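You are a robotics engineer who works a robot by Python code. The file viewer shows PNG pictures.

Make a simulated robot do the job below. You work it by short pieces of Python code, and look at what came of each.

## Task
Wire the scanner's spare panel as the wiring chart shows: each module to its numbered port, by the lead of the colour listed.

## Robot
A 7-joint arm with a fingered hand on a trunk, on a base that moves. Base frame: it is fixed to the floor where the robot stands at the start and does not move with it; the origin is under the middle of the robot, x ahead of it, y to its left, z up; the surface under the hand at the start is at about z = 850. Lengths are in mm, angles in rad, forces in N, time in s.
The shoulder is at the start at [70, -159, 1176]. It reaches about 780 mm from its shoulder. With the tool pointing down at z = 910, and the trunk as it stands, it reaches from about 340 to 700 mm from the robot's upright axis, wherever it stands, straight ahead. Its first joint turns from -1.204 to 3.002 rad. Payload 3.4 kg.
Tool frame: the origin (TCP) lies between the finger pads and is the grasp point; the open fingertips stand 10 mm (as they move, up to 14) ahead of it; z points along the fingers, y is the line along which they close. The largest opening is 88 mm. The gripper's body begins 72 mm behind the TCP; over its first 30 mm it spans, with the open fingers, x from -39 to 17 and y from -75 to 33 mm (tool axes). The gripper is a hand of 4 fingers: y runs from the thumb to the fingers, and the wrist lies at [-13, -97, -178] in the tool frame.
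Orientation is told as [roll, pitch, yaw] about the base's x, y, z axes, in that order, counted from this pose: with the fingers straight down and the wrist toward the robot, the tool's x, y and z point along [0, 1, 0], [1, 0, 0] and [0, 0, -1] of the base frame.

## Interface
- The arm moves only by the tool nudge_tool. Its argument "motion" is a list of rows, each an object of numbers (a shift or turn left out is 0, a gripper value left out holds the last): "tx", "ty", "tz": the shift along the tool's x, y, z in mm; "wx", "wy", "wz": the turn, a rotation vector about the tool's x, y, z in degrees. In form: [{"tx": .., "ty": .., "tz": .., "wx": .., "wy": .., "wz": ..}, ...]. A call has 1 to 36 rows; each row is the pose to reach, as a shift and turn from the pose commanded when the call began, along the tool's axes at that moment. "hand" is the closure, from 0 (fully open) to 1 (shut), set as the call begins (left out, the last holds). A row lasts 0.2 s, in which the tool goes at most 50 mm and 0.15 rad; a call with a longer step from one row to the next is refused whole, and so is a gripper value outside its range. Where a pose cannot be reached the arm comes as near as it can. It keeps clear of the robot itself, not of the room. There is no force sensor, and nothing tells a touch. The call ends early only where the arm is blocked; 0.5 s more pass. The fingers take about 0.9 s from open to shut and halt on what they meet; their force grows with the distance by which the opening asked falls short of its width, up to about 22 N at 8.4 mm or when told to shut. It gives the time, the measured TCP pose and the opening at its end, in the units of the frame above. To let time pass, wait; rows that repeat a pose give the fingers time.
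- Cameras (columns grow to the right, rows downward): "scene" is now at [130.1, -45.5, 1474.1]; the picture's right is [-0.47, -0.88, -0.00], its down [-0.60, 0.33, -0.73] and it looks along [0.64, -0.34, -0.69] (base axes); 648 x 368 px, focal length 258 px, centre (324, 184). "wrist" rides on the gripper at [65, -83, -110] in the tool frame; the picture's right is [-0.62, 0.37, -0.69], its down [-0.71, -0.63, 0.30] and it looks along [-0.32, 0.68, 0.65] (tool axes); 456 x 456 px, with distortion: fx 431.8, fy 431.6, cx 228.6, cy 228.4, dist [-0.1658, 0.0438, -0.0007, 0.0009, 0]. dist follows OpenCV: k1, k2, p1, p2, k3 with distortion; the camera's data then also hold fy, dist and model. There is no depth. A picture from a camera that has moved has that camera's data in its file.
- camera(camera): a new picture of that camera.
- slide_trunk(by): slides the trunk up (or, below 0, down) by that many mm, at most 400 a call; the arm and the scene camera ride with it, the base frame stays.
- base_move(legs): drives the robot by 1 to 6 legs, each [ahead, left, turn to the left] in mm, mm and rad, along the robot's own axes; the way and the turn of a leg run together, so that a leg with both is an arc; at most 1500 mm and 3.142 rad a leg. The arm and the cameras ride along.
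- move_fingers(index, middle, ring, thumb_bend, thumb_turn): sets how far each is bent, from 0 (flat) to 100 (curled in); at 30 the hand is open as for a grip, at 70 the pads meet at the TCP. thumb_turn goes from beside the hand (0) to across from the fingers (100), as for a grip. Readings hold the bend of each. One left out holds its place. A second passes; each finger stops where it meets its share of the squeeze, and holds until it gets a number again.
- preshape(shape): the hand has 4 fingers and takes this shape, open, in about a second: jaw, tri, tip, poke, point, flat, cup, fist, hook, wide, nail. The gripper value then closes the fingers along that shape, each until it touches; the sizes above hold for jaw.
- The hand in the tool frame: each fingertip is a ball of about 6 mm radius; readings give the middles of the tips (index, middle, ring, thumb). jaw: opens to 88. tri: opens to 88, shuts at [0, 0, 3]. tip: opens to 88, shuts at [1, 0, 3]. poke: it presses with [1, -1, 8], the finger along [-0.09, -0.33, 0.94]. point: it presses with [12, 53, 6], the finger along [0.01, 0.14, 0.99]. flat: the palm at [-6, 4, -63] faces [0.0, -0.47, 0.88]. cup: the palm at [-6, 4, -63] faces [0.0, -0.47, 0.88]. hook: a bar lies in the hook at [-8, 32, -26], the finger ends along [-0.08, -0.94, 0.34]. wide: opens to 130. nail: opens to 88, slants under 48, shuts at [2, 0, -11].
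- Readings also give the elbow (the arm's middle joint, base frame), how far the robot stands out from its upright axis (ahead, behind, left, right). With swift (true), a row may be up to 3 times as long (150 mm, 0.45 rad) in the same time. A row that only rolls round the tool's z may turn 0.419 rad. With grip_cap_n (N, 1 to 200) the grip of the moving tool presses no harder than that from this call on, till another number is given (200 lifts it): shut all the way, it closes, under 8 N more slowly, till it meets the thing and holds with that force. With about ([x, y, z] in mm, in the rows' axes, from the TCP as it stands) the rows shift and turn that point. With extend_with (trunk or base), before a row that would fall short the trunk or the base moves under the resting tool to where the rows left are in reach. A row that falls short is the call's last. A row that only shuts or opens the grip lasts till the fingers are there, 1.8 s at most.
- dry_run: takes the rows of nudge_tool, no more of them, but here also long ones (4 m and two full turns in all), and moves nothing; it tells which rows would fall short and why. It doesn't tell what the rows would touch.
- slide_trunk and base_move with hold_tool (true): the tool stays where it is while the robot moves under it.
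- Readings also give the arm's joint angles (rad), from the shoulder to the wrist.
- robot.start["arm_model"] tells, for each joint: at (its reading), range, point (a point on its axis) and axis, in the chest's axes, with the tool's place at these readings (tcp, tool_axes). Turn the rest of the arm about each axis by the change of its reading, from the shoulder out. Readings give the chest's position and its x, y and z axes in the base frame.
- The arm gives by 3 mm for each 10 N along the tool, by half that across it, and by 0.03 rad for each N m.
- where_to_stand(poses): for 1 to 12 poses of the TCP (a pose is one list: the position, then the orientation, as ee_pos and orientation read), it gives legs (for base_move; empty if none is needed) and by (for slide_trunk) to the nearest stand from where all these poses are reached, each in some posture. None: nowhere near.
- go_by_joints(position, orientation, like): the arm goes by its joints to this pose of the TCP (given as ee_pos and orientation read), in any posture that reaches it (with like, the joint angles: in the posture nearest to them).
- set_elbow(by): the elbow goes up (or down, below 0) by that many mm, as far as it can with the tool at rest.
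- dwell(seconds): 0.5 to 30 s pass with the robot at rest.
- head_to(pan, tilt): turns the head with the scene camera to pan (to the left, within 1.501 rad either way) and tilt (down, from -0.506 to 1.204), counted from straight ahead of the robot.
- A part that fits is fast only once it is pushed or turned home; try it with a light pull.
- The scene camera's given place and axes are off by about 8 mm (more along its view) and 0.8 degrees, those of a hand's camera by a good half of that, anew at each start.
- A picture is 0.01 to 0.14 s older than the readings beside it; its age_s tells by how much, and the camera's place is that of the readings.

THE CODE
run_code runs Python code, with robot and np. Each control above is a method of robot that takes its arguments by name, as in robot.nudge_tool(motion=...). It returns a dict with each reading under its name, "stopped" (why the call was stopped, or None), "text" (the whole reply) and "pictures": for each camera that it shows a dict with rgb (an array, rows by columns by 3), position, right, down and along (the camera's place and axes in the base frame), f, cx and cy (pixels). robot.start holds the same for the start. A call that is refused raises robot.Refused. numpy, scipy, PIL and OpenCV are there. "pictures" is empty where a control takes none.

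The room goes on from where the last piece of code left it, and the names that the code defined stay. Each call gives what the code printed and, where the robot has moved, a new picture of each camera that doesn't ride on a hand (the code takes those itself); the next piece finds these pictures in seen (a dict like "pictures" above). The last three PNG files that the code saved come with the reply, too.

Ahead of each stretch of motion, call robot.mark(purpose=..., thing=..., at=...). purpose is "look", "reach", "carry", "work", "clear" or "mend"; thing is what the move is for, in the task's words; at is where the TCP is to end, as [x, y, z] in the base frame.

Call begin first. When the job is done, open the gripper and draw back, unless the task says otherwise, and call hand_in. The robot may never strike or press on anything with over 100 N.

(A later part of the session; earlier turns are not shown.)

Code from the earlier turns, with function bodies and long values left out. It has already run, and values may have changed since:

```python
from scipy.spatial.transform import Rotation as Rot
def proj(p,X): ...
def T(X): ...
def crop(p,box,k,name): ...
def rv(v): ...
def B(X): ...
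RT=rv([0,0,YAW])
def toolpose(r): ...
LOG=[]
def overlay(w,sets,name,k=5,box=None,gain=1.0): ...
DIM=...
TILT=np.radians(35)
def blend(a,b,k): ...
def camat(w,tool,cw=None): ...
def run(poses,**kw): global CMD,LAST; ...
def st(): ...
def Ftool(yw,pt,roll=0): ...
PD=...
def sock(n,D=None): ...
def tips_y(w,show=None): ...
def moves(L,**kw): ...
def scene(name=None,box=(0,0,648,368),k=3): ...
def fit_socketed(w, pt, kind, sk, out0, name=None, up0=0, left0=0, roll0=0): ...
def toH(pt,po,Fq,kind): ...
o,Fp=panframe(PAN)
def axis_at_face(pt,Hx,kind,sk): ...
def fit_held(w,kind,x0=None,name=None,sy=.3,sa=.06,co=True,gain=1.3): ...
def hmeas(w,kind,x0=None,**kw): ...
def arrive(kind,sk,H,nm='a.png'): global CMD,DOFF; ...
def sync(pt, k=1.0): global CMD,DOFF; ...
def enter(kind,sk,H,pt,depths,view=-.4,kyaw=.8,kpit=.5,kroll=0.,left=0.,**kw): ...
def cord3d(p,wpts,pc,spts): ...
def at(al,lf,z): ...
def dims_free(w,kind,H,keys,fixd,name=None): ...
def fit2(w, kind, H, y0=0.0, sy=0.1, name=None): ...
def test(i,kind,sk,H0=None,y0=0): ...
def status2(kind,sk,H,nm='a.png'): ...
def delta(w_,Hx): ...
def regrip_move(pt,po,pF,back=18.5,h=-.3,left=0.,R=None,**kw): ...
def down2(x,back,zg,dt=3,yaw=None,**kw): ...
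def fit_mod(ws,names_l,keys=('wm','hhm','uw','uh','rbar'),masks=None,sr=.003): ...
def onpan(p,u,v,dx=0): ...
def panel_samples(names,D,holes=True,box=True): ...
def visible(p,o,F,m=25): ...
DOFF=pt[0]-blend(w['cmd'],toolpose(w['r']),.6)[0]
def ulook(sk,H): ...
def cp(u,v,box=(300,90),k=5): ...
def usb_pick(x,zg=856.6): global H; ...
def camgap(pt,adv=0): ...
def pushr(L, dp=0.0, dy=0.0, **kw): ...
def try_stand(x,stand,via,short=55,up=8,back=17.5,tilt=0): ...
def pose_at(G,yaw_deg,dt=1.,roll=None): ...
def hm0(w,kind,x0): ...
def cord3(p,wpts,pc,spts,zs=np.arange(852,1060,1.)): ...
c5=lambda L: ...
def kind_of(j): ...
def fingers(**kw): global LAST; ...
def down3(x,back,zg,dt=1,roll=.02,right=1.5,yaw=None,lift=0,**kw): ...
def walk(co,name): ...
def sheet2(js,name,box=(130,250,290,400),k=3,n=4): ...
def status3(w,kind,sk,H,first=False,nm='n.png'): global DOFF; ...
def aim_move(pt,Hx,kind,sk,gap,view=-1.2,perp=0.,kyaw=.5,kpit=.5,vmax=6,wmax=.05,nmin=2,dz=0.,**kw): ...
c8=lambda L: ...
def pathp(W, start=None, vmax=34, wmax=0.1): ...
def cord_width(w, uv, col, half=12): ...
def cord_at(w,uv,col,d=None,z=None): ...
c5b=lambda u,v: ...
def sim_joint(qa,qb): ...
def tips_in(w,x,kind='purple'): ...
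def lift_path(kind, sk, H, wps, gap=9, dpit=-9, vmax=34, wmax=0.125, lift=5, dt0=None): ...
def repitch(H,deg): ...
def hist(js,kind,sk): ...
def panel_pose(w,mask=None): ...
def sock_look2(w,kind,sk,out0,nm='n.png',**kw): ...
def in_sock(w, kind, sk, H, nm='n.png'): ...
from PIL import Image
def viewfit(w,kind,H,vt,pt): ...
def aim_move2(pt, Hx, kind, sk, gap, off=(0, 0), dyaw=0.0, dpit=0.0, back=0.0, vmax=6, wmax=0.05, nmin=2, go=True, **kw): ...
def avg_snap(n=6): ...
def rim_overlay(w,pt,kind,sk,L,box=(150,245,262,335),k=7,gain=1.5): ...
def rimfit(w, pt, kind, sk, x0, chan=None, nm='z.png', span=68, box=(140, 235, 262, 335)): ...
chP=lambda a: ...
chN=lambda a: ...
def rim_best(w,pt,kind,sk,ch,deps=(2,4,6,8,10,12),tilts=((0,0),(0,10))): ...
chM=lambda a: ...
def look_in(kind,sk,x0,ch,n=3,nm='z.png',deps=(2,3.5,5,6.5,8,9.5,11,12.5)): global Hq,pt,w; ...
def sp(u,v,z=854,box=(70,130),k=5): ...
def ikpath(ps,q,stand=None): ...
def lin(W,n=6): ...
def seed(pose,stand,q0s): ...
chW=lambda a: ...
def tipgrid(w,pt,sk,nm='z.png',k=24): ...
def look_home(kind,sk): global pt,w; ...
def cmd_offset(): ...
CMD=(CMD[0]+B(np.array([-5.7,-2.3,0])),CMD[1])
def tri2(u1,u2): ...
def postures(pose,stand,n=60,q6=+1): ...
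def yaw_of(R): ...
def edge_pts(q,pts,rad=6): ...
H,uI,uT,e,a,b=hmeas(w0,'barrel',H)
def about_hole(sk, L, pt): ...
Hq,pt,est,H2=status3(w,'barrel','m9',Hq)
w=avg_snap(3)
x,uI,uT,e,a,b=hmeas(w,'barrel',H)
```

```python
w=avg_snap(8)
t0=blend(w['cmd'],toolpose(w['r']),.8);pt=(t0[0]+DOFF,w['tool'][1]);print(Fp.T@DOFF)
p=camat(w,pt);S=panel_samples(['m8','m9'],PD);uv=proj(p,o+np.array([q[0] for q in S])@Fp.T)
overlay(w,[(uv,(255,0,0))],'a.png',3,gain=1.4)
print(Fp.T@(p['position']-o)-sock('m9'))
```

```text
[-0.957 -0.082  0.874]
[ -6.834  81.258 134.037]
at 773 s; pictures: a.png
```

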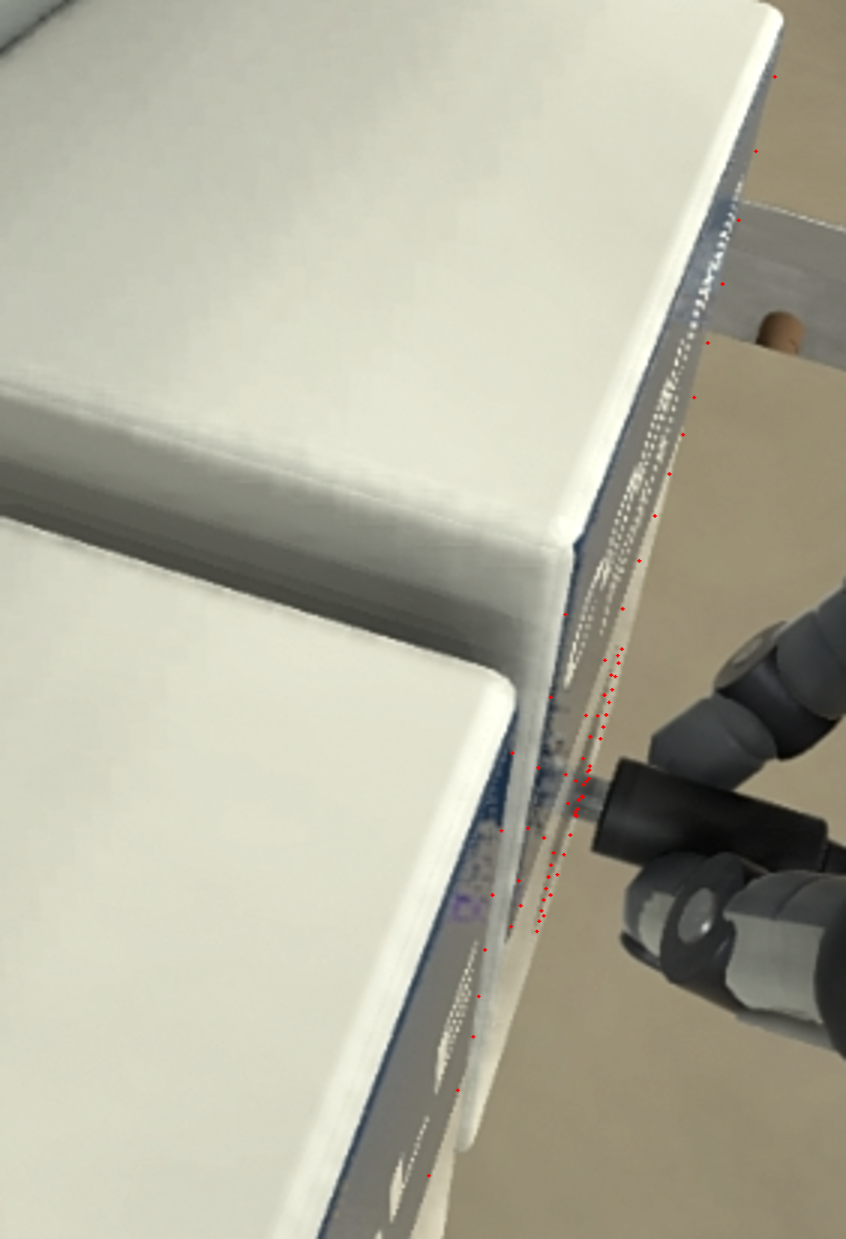

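```python
def lagrow(q):
    b=toolpose(q['r']);c=q['cmd']
    return q['r']['t'],T(c[0]).round(1),T(b[0]-c[0]).round(1),(RT.T@Rot.from_matrix(b[1]@c[1].T).as_rotvec()).round(3),q['r']['finger_gap']
last=None
for q in LOG:
    t,c,l,r_,g=lagrow(q)
    if t==last:continue
    last=t
    if t>755 or (c[0]>885 and (abs(c[1]+330)<15 or abs(c[1]+168)<12 or abs(c[1]+114)<12) and c[2]<920) or (c[0]>890 and c[2]>1000 and l[0]<-4.5):print(t,c,l,r_,g)
```

```text
Traceback (most recent call last):
  File "code532", line 6, in <module>
    t,c,l,r_,g=lagrow(q)
               ~~~~~~^^^
  File "code532", line 2, in lagrow
    b=toolpose(q['r']);c=q['cmd']
                         ~^^^^^^^
KeyError: 'cmd'
at 773 s; pictures: none, as the robot has not moved
```

```python
last=None
for q in LOG:
    if 'cmd' not in q or 'r' not in q:continue
    t,c,l,r_,g=lagrow(q)
    if t==last:continue
    last=t
    if t>755 or (c[0]>885 and (abs(c[1]+330)<15 or abs(c[1]+168)<12 or abs(c[1]+114)<12) and c[2]<920) or (c[0]>890 and c[2]>1000 and l[0]<-4.5):print(t,c,l,r_,g)
```

```text
54.6 [ 885.9 -332.8  903.7] [-2.  -1.3  0.7] [-0.     0.004  0.   ] 4.4
55.8 [ 892.9 -332.5  902.2] [-5.2 -0.9 -0.1] [ 0.003  0.004 -0.001] 4.4
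56.8 [ 891.9 -331.1  904. ] [-2.4 -0.2  1.1] [ 0.001  0.002 -0.002] 4.4
57.8 [ 887.1 -331.1  904. ] [ 1.2 -0.4  1.1] [-0.001  0.001  0.   ] 4.4
146.4 [ 887.5 -167.8  906.6] [-0.5  0.9  0.2] [ 0.002 -0.     0.   ] 4.1
190.1 [ 885.5 -169.4  903.4] [-4.   0.6  1.5] [-0.002  0.005 -0.   ] 8.7
190.7 [ 888.5 -168.8  902.8] [-4.8 -1.7  2.1] [-0.002  0.008 -0.   ] 8.2
191.7 [ 890.  -168.6  902.5] [-2.  -0.5  4.3] [-0.006  0.001 -0.003] 7.1
196.6 [ 888.2 -167.7  900.1] [-5.5 -0.5  0.1] [-0.003  0.009 -0.001] 5.2
197.3 [ 889.7 -166.3  901.6] [-6.3 -1.9 -0.6] [-0.004  0.009 -0.003] 5.1
198.0 [ 891.7 -165.9  900.8] [-4.4 -1.5 -0.1] [-0.004  0.009 -0.003] 5.0
341.9 [ 892.7 -111.2  899.4] [-8.5 -2.8  0.6] [-0.002  0.008 -0.009] 6.8
342.8 [ 887.7 -111.7  899.4] [-3.3 -0.9 -2.6] [-0.     0.011 -0.004] 6.1
348.6 [ 885.5 -113.5  901.1] [-3.8 -0.6  3.3] [-0.002  0.003 -0.005] 7.8
362.5 [ 885.5 -112.3  900.6] [-5.7 -2.9  1.7] [-0.002  0.004 -0.007] 7.9
363.9 [ 889.7 -110.6  900.2] [-7.4 -2.8  3.3] [-0.004  0.004 -0.009] 8.9
364.8 [ 892.7 -110.3  900.1] [-6.7 -2.8  2.8] [-0.004  0.004 -0.009] 10.1
522.4 [ 894.9 -407.7 1033.9] [-5.4 -0.8  2.3] [ 0.002  0.006 -0.012] 10.3
524.1 [ 897.1 -407.5 1033.6] [-7.1 -0.9  3.4] [ 0.001  0.007 -0.014] 10.2
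549.4 [ 897.1 -165.7 1035.5] [-6.5 -2.   1.5] [ 0.001  0.01  -0.01 ] 10.2
682.6 [ 893.3 -325.3 1034.1] [-5.6 -1.8  4.4] [ 0.    -0.006 -0.01 ] 8.9
686.6 [ 892.8 -325.9 1029.1] [-6.8 -2.4  1.6] [ 0.001 -0.001 -0.009] 9.5
721.8 [ 893.5  -85.3 1032.7] [-9.5 -1.7  1.7] [-0.004  0.002 -0.004] 9.2
723.3 [ 896.8  -85.9 1032.3] [-6.1 -1.1  1. ] [ 0.002  0.005 -0.004] 9.2
755.3 [ 483.9 -287.   856.2] [-1.5  1.1  1.3] [-0.002  0.003 -0.002] 12.8
756.9 [ 483.9 -287.   856.2] [-1.4  1.   1. ] [-0.002  0.003 -0.002] 9.3
764.2 [ 870.2 -488.5 1034.2] [-0.2  2.   2.8] [-0.003  0.003 -0.002] 7.1
766.9 [ 879.7 -494.3 1032.1] [-2.2  1.3  0.1] [-0.004  0.004  0.   ] 7.9
767.9 [ 882.1 -494.1 1034.3] [-1.8  1.4 -0.2] [-0.007  0.005 -0.002] 7.9
769.0 [ 886.9 -494.4 1035.1] [-3.8 -0.1  1.2] [-0.007  0.005 -0.002] 7.8
770.4 [ 889.9 -489.8 1034.8] [-2.7 -0.7  1.6] [-0.004  0.009 -0.009] 9.3
771.7 [ 893.8 -487.2 1034.6] [-4.2 -1.   1.6] [-0.002  0.006 -0.003] 8.1
773.1 [ 900.8 -485.8 1034.3] [-9.1 -1.4  1.3] [-0.003  0.009 -0.009] 8.5
at 773 s; pictures: none, as the robot has not moved
```

```python
s=scene('s.png',(380,80,470,170),10)
x=fit_held(w,'barrel',np.r_[H[:3]-Ftool(*H[3:])[:,0]*2.8,H[3:]],name='n.png',co=False)
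a,b=tips_y(w);print('mid vs axis',(Fp.T@(pt[0]+pt[1]@(a+b)/2-o)-sock('m9')).round(1), 'I',(Fp.T@(pt[0]+pt[1]@a-o)-sock('m9')).round(1),'T',(Fp.T@(pt[0]+pt[1]@b-o)-sock('m9')).round(1))
print(axis_at_face(pt,x,'barrel','m9'))
g=w['rgb'].astype(float)[285:350,175:290];g=np.clip((g/255)**.55*255*1.15,0,255).astype(np.uint8)
Image.fromarray(g).resize((115*10,65*10),Image.BICUBIC).save('z.png')
```

```text
held [10.16 -3.12  8.98] yaw,pitch(,roll) [-8.8  1.7] mid in plug [-14.5  -0.3  -0.9] span 22.0 n 36 med 0.13
mid vs axis [-13.7   1.8   0.8] I [-12.2  -9.6   0. ] T [-15.3  13.2   1.6]
(np.float64(9.809972894980055), np.float64(2.4973636530351992), np.float64(-0.6419541435026601), array([-0.732,  0.195]), array([ -6.834,  81.258, 134.037]))
at 773 s; pictures: s.png, n.png, z.png
```

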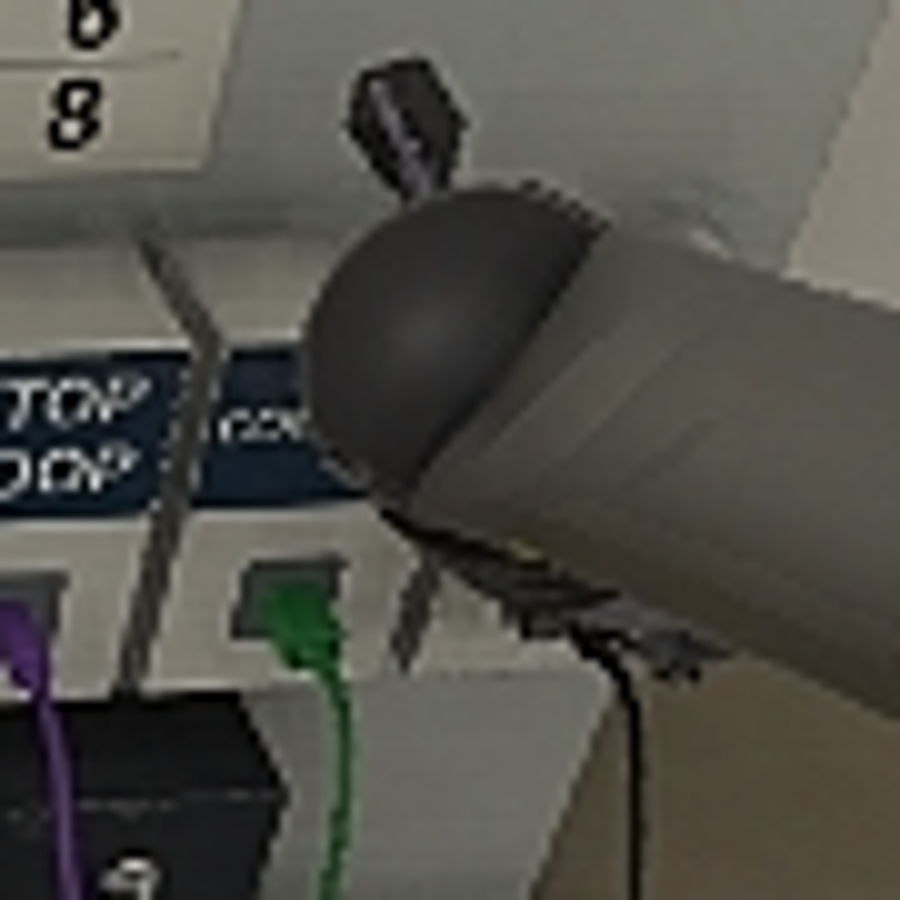

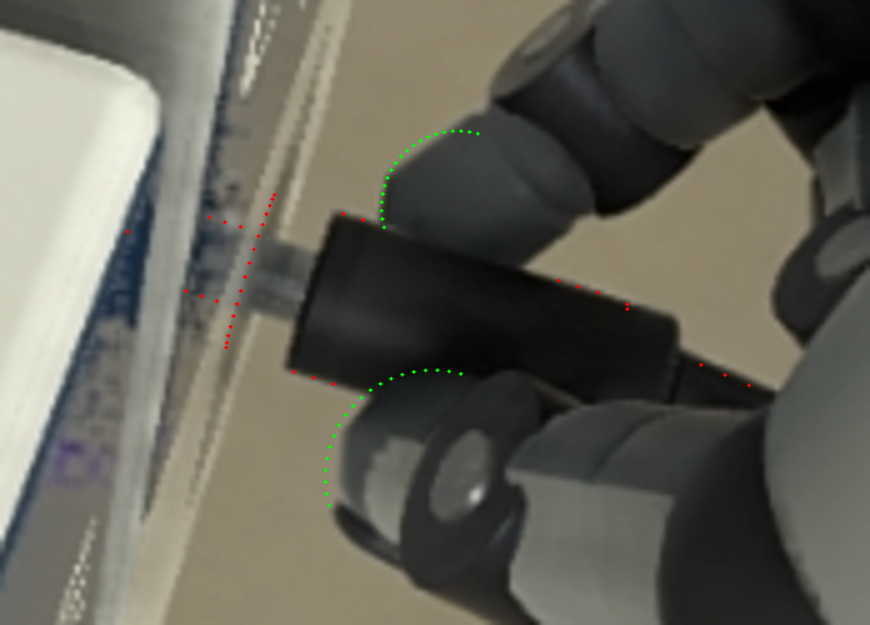

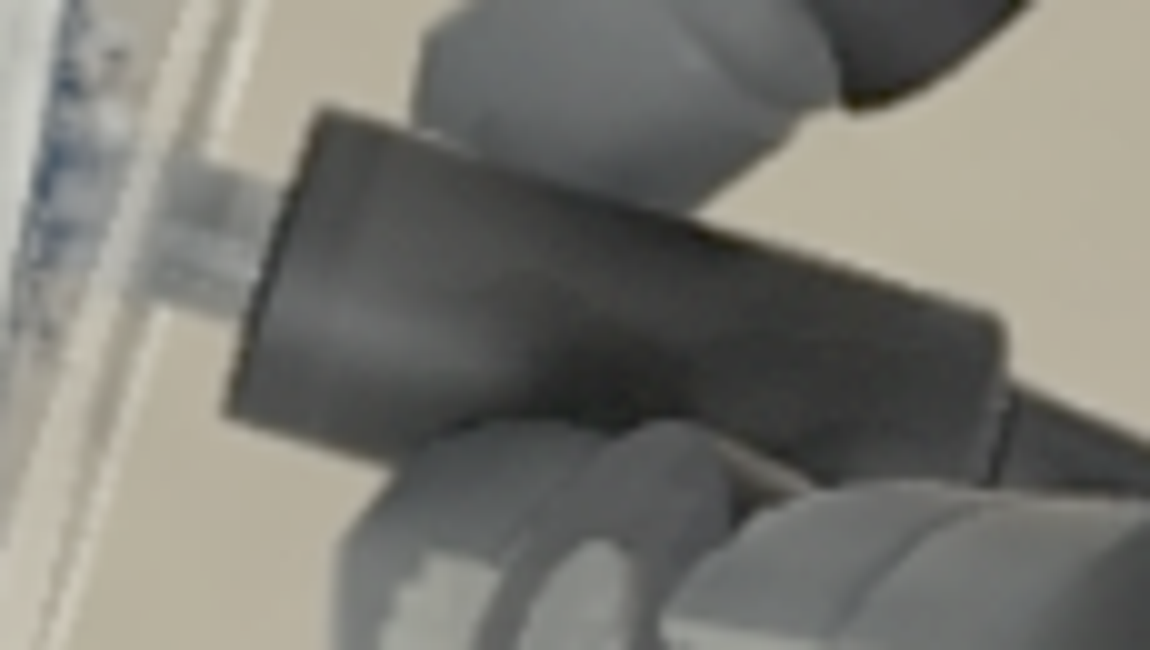

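```python
last=None
for q in LOG:
    if 'cmd' not in q or 'r' not in q:continue
    r=q['r']
    if r['t']==last:continue
    last=r['t']
    if r['t']>756 or 715<r['t']<727 or 682<r['t']<692 or 360<r['t']<367:
        try:a,b=tips_y(q)
        except Exception: a=b=np.zeros(3)
        print(r['t'],T(q['cmd'][0]).round(1),r['fingertips'][0],r['fingertips'][3],r['finger_gap'],r['bend'],'| img',a.round(1),b.round(1))
```

```text
361.3 [ 881.2 -114.1  901.1] [0.2, 9.2, 2.6] [-0.4, -10.1, 2.5] 8.9 [66.0, 100.0, 100.0, 66.0, 100.0] | img [ 0.6 10.3  3.5] [ -0.6 -10.6   1.4]
362.5 [ 885.5 -112.3  900.6] [1.7, 9.9, 2.7] [-1.6, -8.7, 2.0] 7.9 [66.0, 100.0, 100.0, 66.0, 100.0] | img [ 1.3 10.3  4. ] [-0.6 -9.9  1.4]
363.9 [ 889.7 -110.6  900.2] [1.7, 9.9, 2.7] [-1.6, -8.9, 0.3] 8.9 [66.0, 100.0, 100.0, 66.0, 100.0] | img [ 0.9 11.1  3.8] [-0.7 -9.3  1.4]
364.8 [ 892.7 -110.3  900.1] [1.7, 9.9, 2.7] [0.7, -9.0, 0.8] 10.1 [66.0, 100.0, 100.0, 66.0, 100.0] | img [ 0.8 10.8  3.7] [-0.2 -9.7  1.7]
366.1 [ 884.7 -113.8  900.1] [1.9, 8.8, 2.9] [2.1, -8.5, 1.2] 8.1 [67.0, 100.0, 100.0, 66.0, 100.0] | img [0.6 9.9 3.5] [ 1.1 -9.3  2.7]
366.7 [ 882.2 -114.4  900.1] [1.9, 8.8, 2.9] [3.2, -10.1, 1.8] 8.6 [67.0, 100.0, 100.0, 66.0, 100.0] | img [0.6 9.9 3.5] [ 1.4 -9.5  2.8]
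682.6 [ 893.3 -325.3 1034.1] [2.0, 7.1, 1.8] [2.8, -4.0, 0.7] 8.9 [70.0, 100.0, 100.0, 67.0, 100.0] | img [1.1 9.6 3.9] [ 1.5 -4.1  2.9]
683.9 [ 882.3 -328.5 1031.7] [0.0, 13.4, 4.4] [0.2, -13.8, 2.9] 12.4 [62.0, 93.0, 95.0, 64.0, 100.0] | img [ 0.6 13.   3.5] [ -0.5 -14.6   1.5]
686.6 [ 892.8 -325.9 1029.1] [0.8, 9.1, 2.4] [-0.4, -8.7, 1.7] 9.5 [67.0, 100.0, 100.0, 66.0, 100.0] | img [ 1.1 10.6  3.9] [ -0.8 -10.5   1.3]
687.8 [ 884.3 -328.7 1030.5] [0.8, 9.1, 2.4] [1.0, -8.0, 1.5] 9.5 [67.0, 100.0, 100.0, 66.0, 100.0] | img [ 0.8 10.8  3.7] [ 0.5 -9.6  2.2]
690.5 [ 839.3 -328.7 1062.5] [1.4, 17.9, 2.5] [-0.5, -19.0, 1.4] 25.9 [59.0, 93.0, 95.0, 58.0, 100.0] | img [ 0.6 18.4  3.5] [ -0.4 -20.3   1.6]
715.4 [ 864.4  -88.4 1034.2] [1.8, 8.8, 2.8] [0.6, -9.6, 1.9] 9.3 [67.0, 100.0, 100.0, 66.0, 100.0] | img [ 1.3 10.4  4. ] [  0.2 -10.4   2. ]
716.6 [ 868.5  -86.8 1033.6] [1.8, 8.8, 2.8] [0.6, -9.6, 1.9] 9.3 [67.0, 100.0, 100.0, 66.0, 100.0] | img [ 1.3 10.4  4. ] [  0.2 -10.4   2. ]
718.0 [ 874.1  -86.8 1033.9] [1.8, 8.8, 2.8] [0.6, -9.6, 1.9] 9.2 [67.0, 100.0, 100.0, 66.0, 100.0] | img [ 1.3 10.4  4. ] [  0.5 -10.1   2.2]
719.1 [ 871.5  -85.2 1033.9] [1.8, 8.8, 2.8] [2.0, -10.2, 2.7] 9.2 [67.0, 100.0, 100.0, 66.0, 100.0] | img [ 1.3 10.4  4. ] [ 1.  -9.7  2.5]
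720.4 [ 880.5  -86.2 1032.9] [1.5, 9.4, 3.1] [1.1, -9.8, 2.6] 8.4 [66.0, 100.0, 100.0, 66.0, 100.0] | img [ 0.5 10.   3.5] [ 0.1 -9.9  1.9]
721.8 [ 893.5  -85.3 1032.7] [0.2, 11.2, 3.3] [-0.7, -8.5, 1.0] 9.2 [65.0, 100.0, 100.0, 67.0, 100.0] | img [ 0.4 11.5  3.4] [-1.3 -9.3  0.9]
723.3 [ 896.8  -85.9 1032.3] [0.4, 10.9, 2.5] [0.8, -9.0, 1.2] 9.2 [65.0, 100.0, 100.0, 66.0, 100.0] | img [ 0.7 11.4  3.6] [-0.5 -8.6  1.5]
724.4 [ 887.2  -87.4 1032.3] [1.0, 9.5, 3.2] [1.5, -8.3, 2.1] 8.4 [66.0, 100.0, 100.0, 67.0, 100.0] | img [ 0.4 10.6  3.4] [ 1.  -8.7  2.6]
756.9 [ 483.9 -287.   856.2] [0.8, 8.6, 2.6] [-0.2, -9.4, 2.4] 9.3 [67.0, 100.0, 100.0, 65.0, 100.0] | img [0.7 9.4 3.6] [ -0.3 -10.9   1.6]
764.2 [ 870.2 -488.5 1034.2] [1.9, 7.1, 2.8] [-4.3, -10.3, 2.6] 7.1 [69.0, 100.0, 100.0, 66.0, 100.0] | img [0.8 8.6 3.7] [ -2.6 -12.8   0.1]
766.9 [ 879.7 -494.3 1032.1] [2.2, 7.3, 2.8] [-4.3, -10.3, 2.6] 7.9 [69.0, 100.0, 100.0, 65.0, 100.0] | img [1.5 8.7 4.1] [ -2.9 -13.   -0.2]
767.9 [ 882.1 -494.1 1034.3] [2.2, 7.3, 2.8] [-4.3, -10.3, 2.6] 7.9 [69.0, 100.0, 100.0, 65.0, 100.0] | img [1.5 8.7 4.1] [ -2.9 -13.   -0.2]
769.0 [ 886.9 -494.4 1035.1] [1.8, 8.6, 2.9] [-5.5, -9.8, 2.0] 7.8 [68.0, 100.0, 100.0, 66.0, 100.0] | img [1.5 8.7 4.1] [ -3.4 -12.6  -0.5]
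770.4 [ 889.9 -489.8 1034.8] [0.3, 8.1, 3.1] [-5.4, -10.2, 1.5] 9.3 [68.0, 100.0, 100.0, 65.0, 100.0] | img [ 1.6 10.1  4.3] [ -3.3 -11.5  -0.4]
771.7 [ 893.8 -487.2 1034.6] [0.4, 8.9, 3.0] [-4.5, -10.2, 1.8] 8.1 [67.0, 100.0, 100.0, 66.0, 100.0] | img [0.6 9.3 3.6] [ -3.3 -12.3  -0.5]
773.1 [ 900.8 -485.8 1034.3] [0.4, 8.9, 3.0] [-5.5, -9.0, 1.7] 8.5 [66.0, 100.0, 100.0, 66.0, 100.0] | img [ 0.6 10.4  3.6] [ -4.3 -11.6  -1.2]
at 773 s; pictures: none, as the robot has not moved
```

```python
pushr([(0,0,0),(1,.2,0),(2,.4,0),(3,.6,0)],dy=3,hand=0.985)
w=avg_snap(3);st()
crop(w,(120,215,300,370),6,'z.png')
a,b=tips_y(w);print(a.round(1),b.round(1))
```

```text
t 774.2 cmd [ 903.8 -485.2 1034.3] ee-cmd [-6.9 -3.1  1.7] [-0.008  0.004 -0.013] gap 6.8 tips [0.4, 8.9, 3.0] [-7.3, -6.9, 1.7] q [ 2.02  0.61  0.67  1.05  1.32  1.08 -0.68]
[0.8 9.8 3.7] [ -5.3 -10.   -1.9]
at 774 s; pictures: scene, z.png
```

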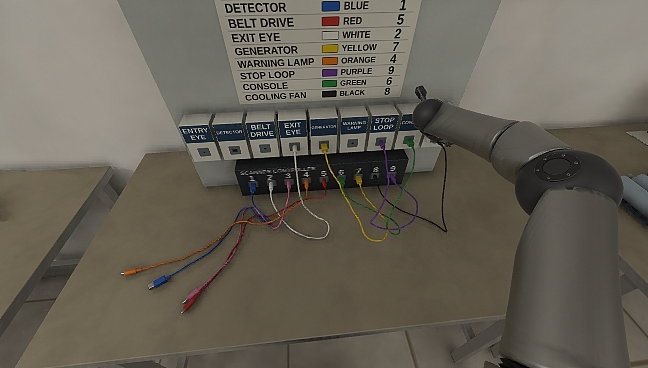

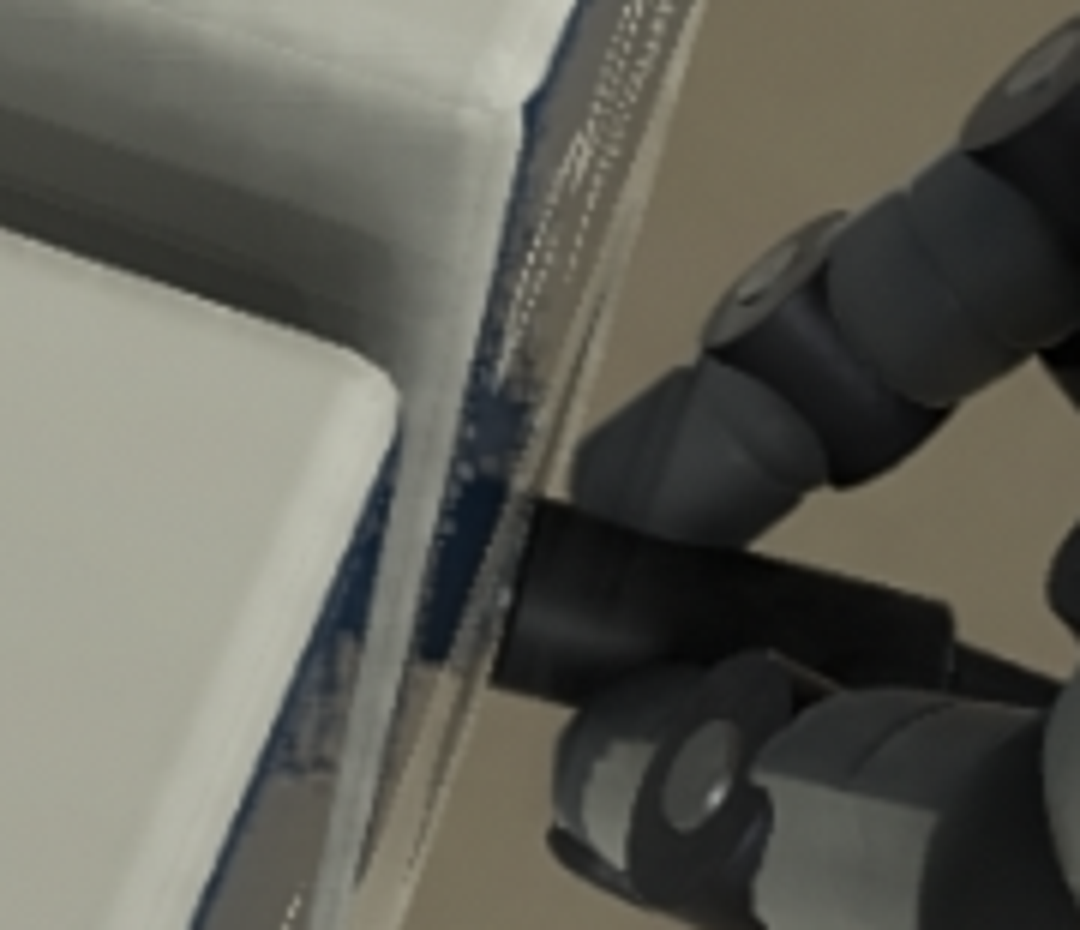

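```python
pushr([(.6,1.0,0),(1.2,2.0,0)],dy=1)
w=avg_snap(3);st()
crop(w,(150,265,270,350),9,'z.png')
a,b=tips_y(w);print(a.round(1),b.round(1))
```

```text
t 775.1 cmd [ 905.  -483.2 1034.3] ee-cmd [-7.9 -4.7  1.8] [-0.006  0.006 -0.012] gap 6.8 tips [0.4, 8.9, 3.0] [-7.3, -6.9, 1.7] q [ 2.03  0.62  0.67  1.06  1.32  1.07 -0.7 ]
[ 0.9 10.2  3.7] [-5.2 -9.8 -1.8]
at 775 s; pictures: scene, z.png
```

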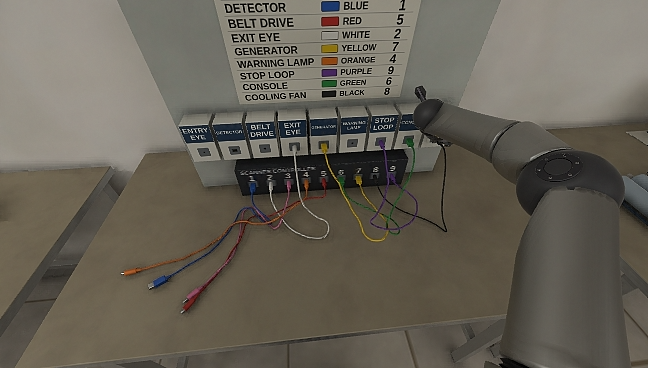

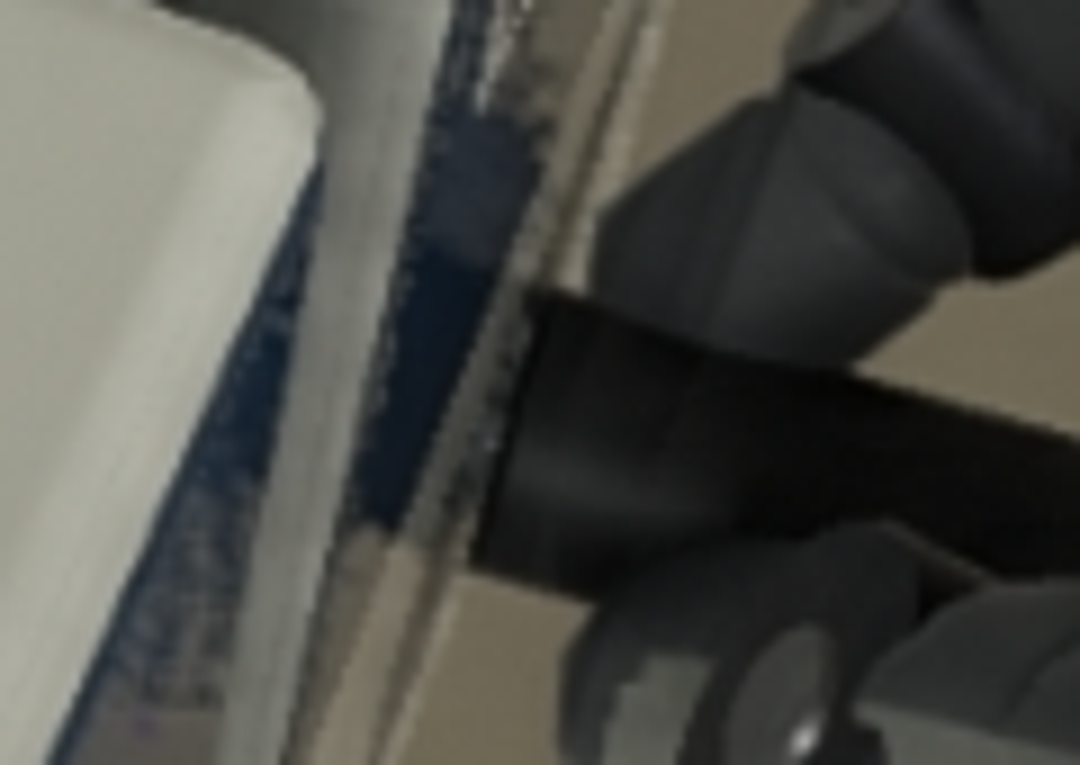

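```python
pushr([(0,.3,0),(0,.6,-.3)],dy=2,hand=0.94)
w=avg_snap(3);st()
crop(w,(150,265,270,350),9,'z.png')
a,b=tips_y(w);print(a.round(1),b.round(1))
```

```text
t 776.0 cmd [ 905.  -482.6 1034. ] ee-cmd [-6.6 -4.8  2.5] [-0.006  0.005 -0.01 ] gap 8.4 tips [0.3, 11.7, 4.2] [-0.3, -7.9, 1.0] q [ 2.04  0.63  0.67  1.08  1.31  1.04 -0.71]
[ 0.8 10.8  3.6] [-1.1 -9.5  1.1]
at 776 s; pictures: scene, z.png
```

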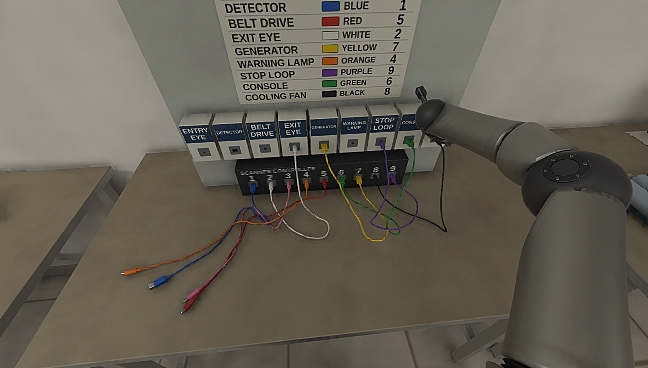

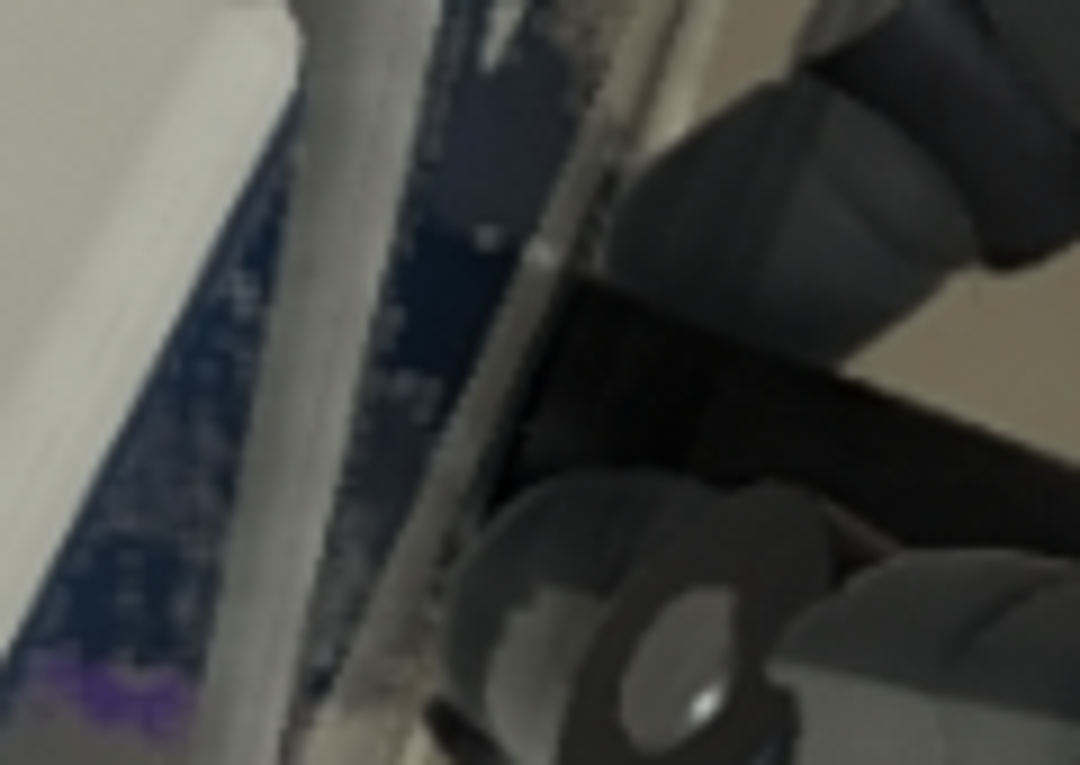

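```python
moves([(-3.5,-1.5,0),(-7,-3,0),(-10.5,-4,0)])
w=avg_snap(3);st()
crop(w,(150,265,270,350),9,'z.png')
a,b=tips_y(w);print(a.round(1),b.round(1))
```

```text
t 777.3 cmd [ 894.5 -486.6 1034. ] ee-cmd [ 0.7 -2.4  1.8] [-0.003  0.002 -0.002] gap 6.5 tips [1.1, 9.3, 4.3] [-0.7, -9.8, 1.9] q [ 2.07  0.66  0.66  1.13  1.28  1.04 -0.69]
[1.1 9.6 3.9] [ -0.3 -10.9   1.6]
at 777 s; pictures: scene, z.png
```

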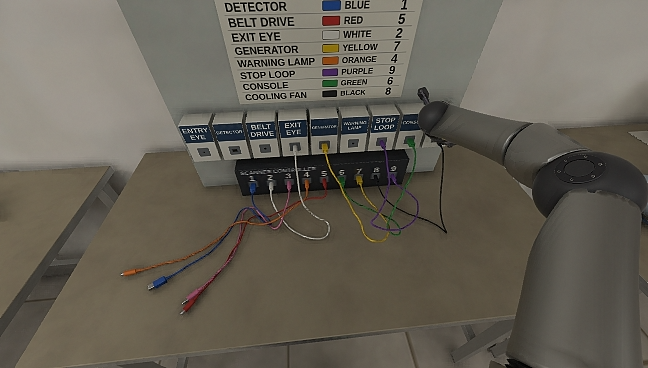

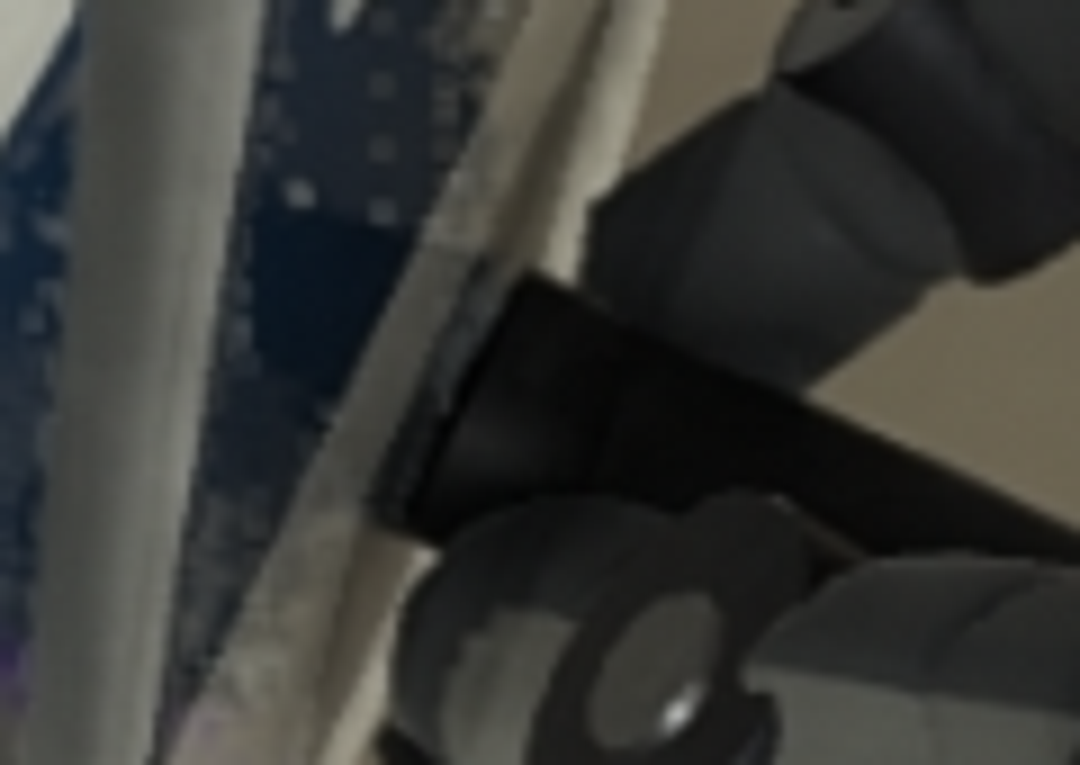

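```python
w=avg_snap(10)
def gam(w,box,k,nm,g=.55,s=1.15):
    a=w['rgb'].astype(float)[box[1]:box[3],box[0]:box[2]];a=np.clip((a/255)**g*255*s,0,255).astype(np.uint8)
    im=Image.fromarray(a).resize(((box[2]-box[0])*k,(box[3]-box[1])*k),Image.BICUBIC)
    if nm:im.save(nm)
    return im
wp=[q for q in LOG if 'r' in q and abs(q['r']['t']-776.0)<.1][-1]
im=Image.new('RGB',(1400,1000));im.paste(gam(wp,(180,265,250,365),10,None),(0,0));im.paste(gam(w,(175,265,245,365),10,None),(700,0));im.save('z.png')
wq=[q for q in LOG if 'r' in q and 'cmd' in q and 364<q['r']['t']<367.5]
print([q['r']['t'] for q in wq])
im=Image.new('RGB',(1400,800))
for j,q in enumerate([wq[0],wq[-1]]):im.paste(gam(q,(150,250,250,360),7,None),(700*j,0))
im.save('a.png')
```

```text
[364.8, 366.1, 366.7]
at 777 s; pictures: z.png, a.png
```

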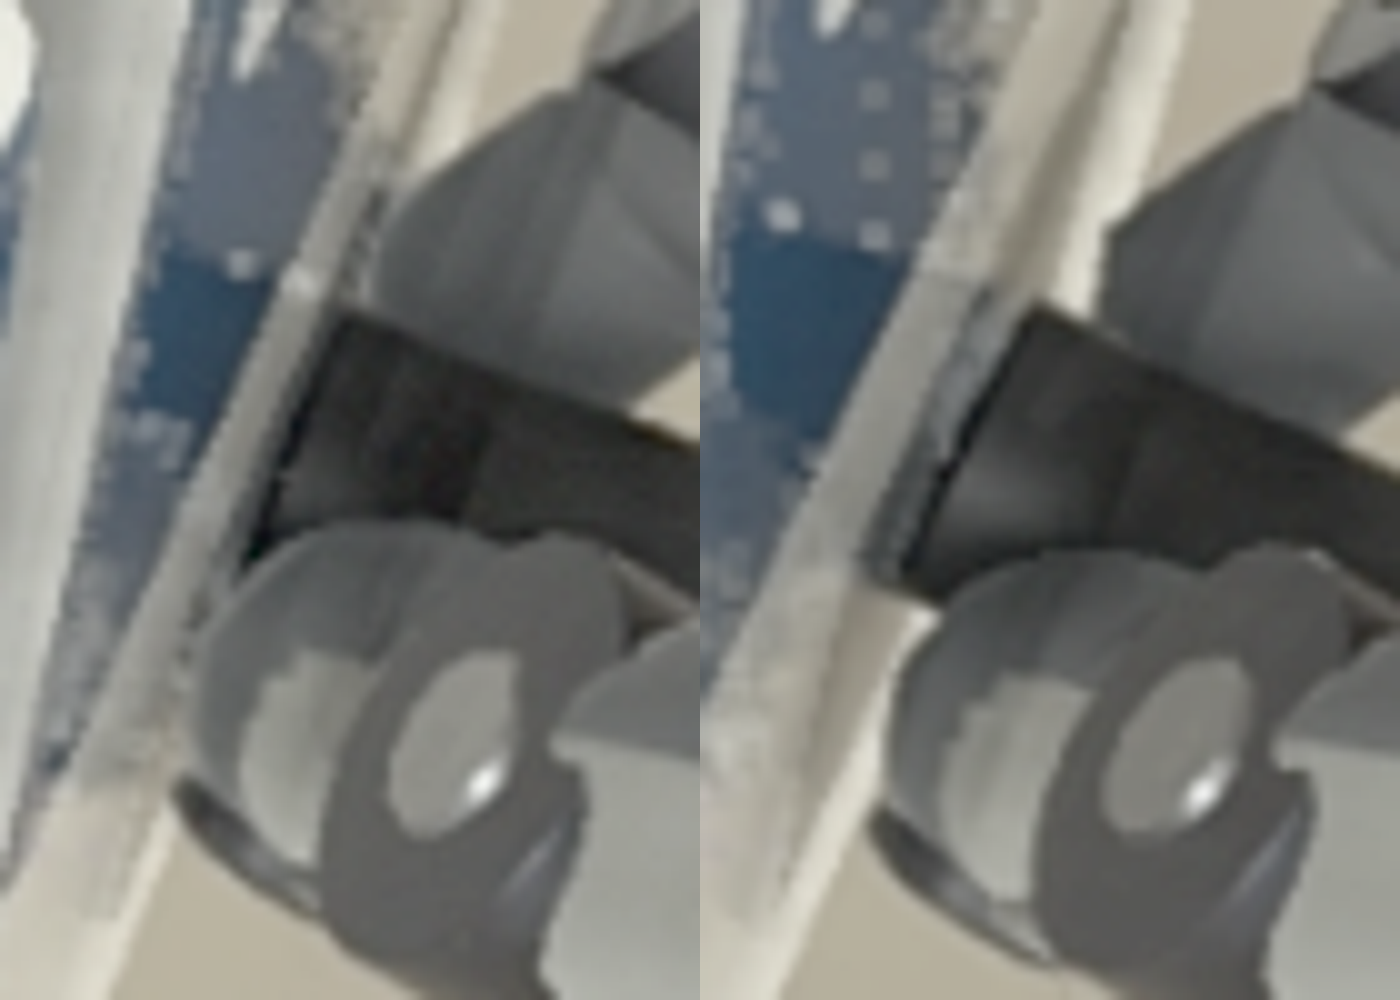

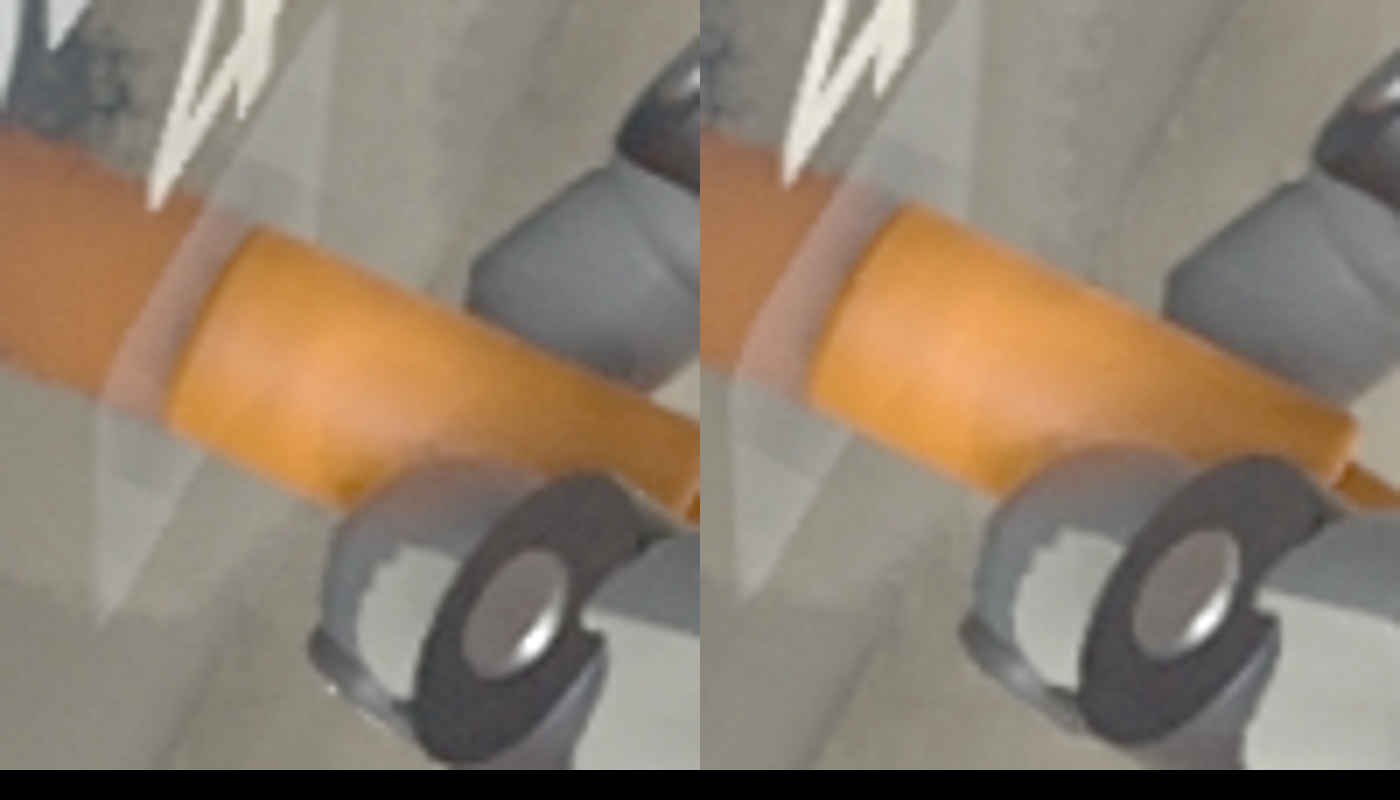

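```python
moves([(3.5,1,0),(7,2,0),(7.5,2,0)])
w=avg_snap(6);st()
gam(w,(175,265,255,365),10,'z.png')
a,b=tips_y(w);print(a.round(1),b.round(1))
```

```text
t 778.5 cmd [ 902.  -484.6 1034. ] ee-cmd [-3.4 -4.4  1.7] [-0.005  0.002 -0.006] gap 8.6 tips [0.5, 9.6, 2.7] [-2.5, -9.3, 1.8] q [ 2.05  0.64  0.67  1.09  1.3   1.04 -0.71]
[ 0.5 10.   3.5] [ -2.2 -10.9   0.3]
at 779 s; pictures: scene, z.png
```

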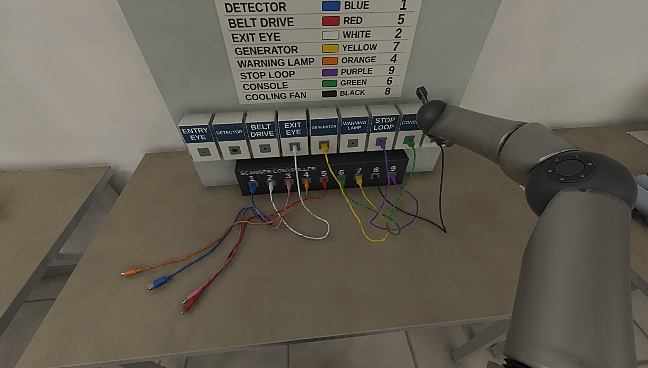

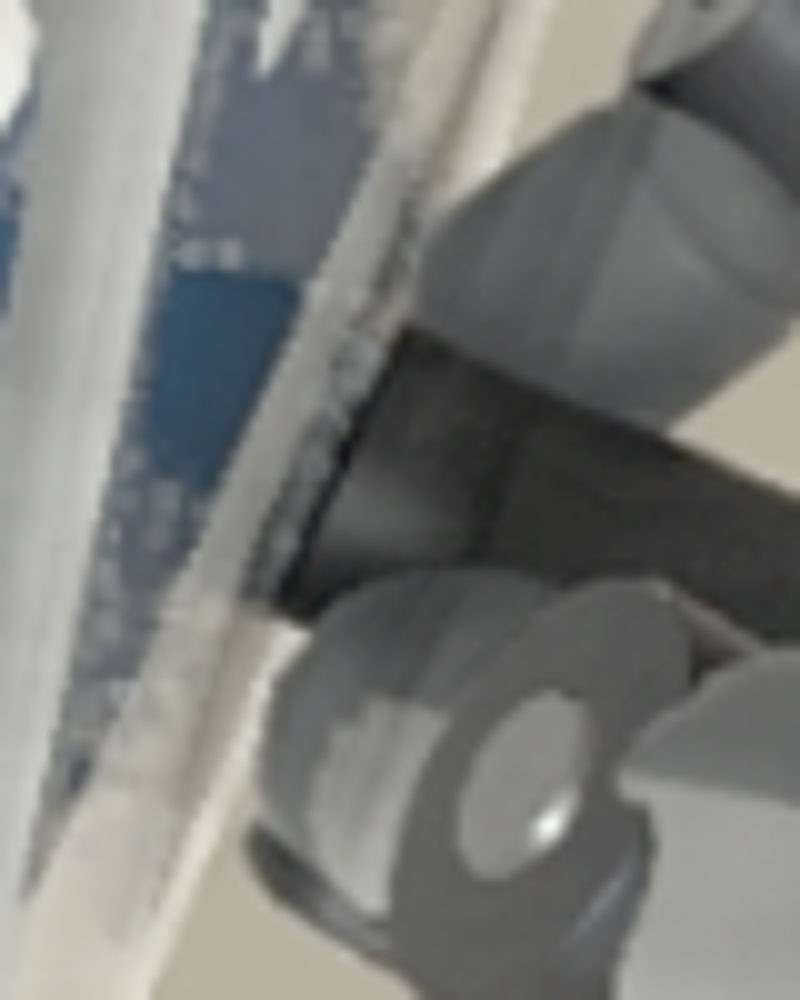

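```python
moves([(.5,-1.5,0),(1,-3,0)])
w=avg_snap(6);st()
gam(w,(175,265,255,365),10,'z.png')
a,b=tips_y(w);print(a.round(1),b.round(1))
```

```text
t 779.6 cmd [ 903.  -487.6 1034. ] ee-cmd [-3.7 -0.1  2.9] [-0.003  0.005 -0.004] gap 7.4 tips [0.9, 8.7, 3.0] [-2.6, -9.6, 2.0] q [ 2.04  0.64  0.67  1.09  1.31  1.04 -0.72]
[1.  9.5 3.8] [ -2.1 -11.4   0.4]
at 780 s; pictures: scene, z.png
```

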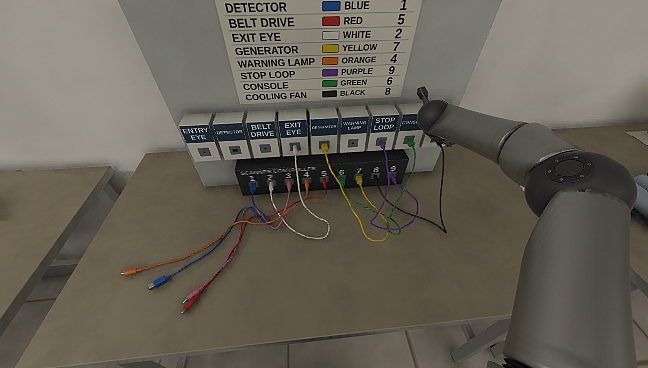

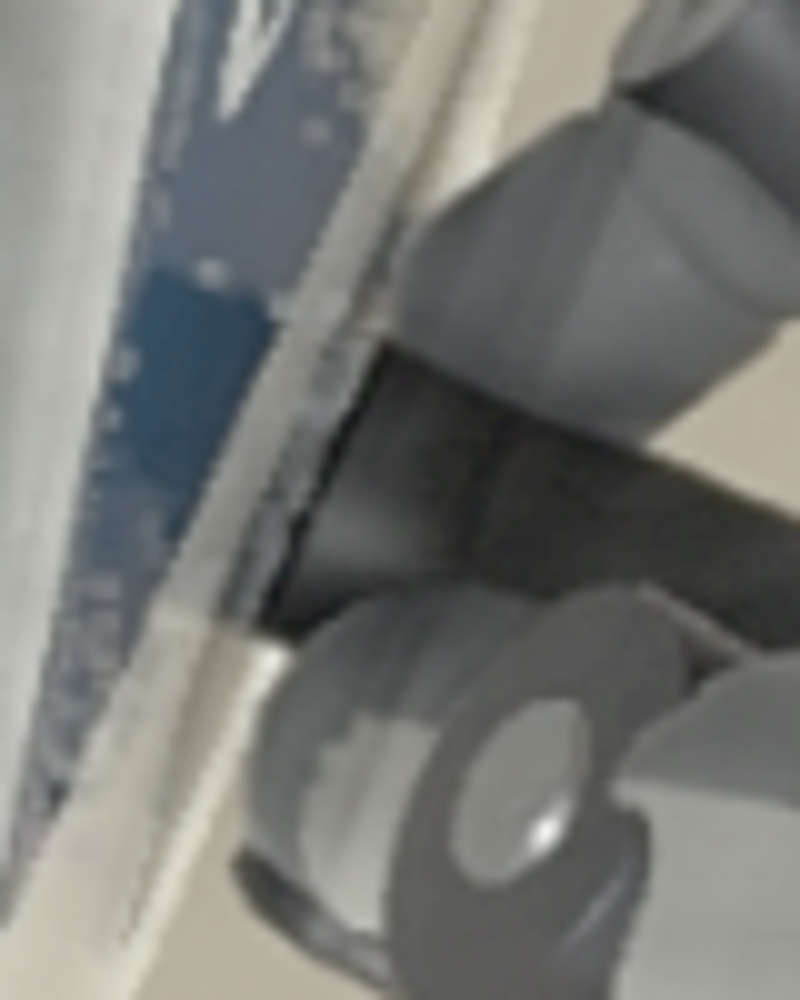

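```python
robot.mark(purpose='mend',thing='black lead plug in COOLING FAN',at=(CMD[0]+Fp@[-13,0,0]).tolist())
moves([(-2,0,0),(-3,0,0),(-8,0,0),(-13,0,0)],hand=0.82)
w=avg_snap(6);st()
gam(w,(150,255,290,365),8,'z.png')
pt=panel_pose(w);print(w['pn'],'lag',(Fp.T@(pt[0]-CMD[0])).round(1))
xs,ps_=fit_socketed(w,pt,'barrel','m9',0,'a.png')
a,b=tips_y(w);print(a.round(1),b.round(1),'mid',(Fp.T@(pt[0]+pt[1]@(a+b)/2-o)-sock('m9')).round(1))
Hs=toH(pt,ps_[0],ps_[1],'barrel');x,uI,uT,e,a,b=hmeas(w,'barrel',Hs);print('SUM %.2f span %.1f back %.1f'%(uI+uT,a[1]-b[1],-e[0]),uI,uT)
```

```text
t 781.0 cmd [ 890.  -487.6 1034. ] ee-cmd [-2.3  1.5  0.2] [-0.004  0.007 -0.   ] gap 17.0 tips [-0.2, 13.4, 3.0] [-2.6, -13.5, 2.4] q [ 2.09  0.69  0.65  1.18  1.27  1.04 -0.67]
(60, 0.07) lag [-2.7  0.5  0.3]
socketed out 0.2 axis left,up [2.8 8.3] sd [1.1 1.6] off [0.31 0.1 ] 37 0.22
[ 0.2 13.9  3.2] [ -2.5 -16.1   0.1] mid [-18.2   2.   -1. ]
SUM -2.66 span 30.0 back 17.5 10.977565750116364 -13.637587081405336
at 781 s; pictures: scene, z.png, a.png
```

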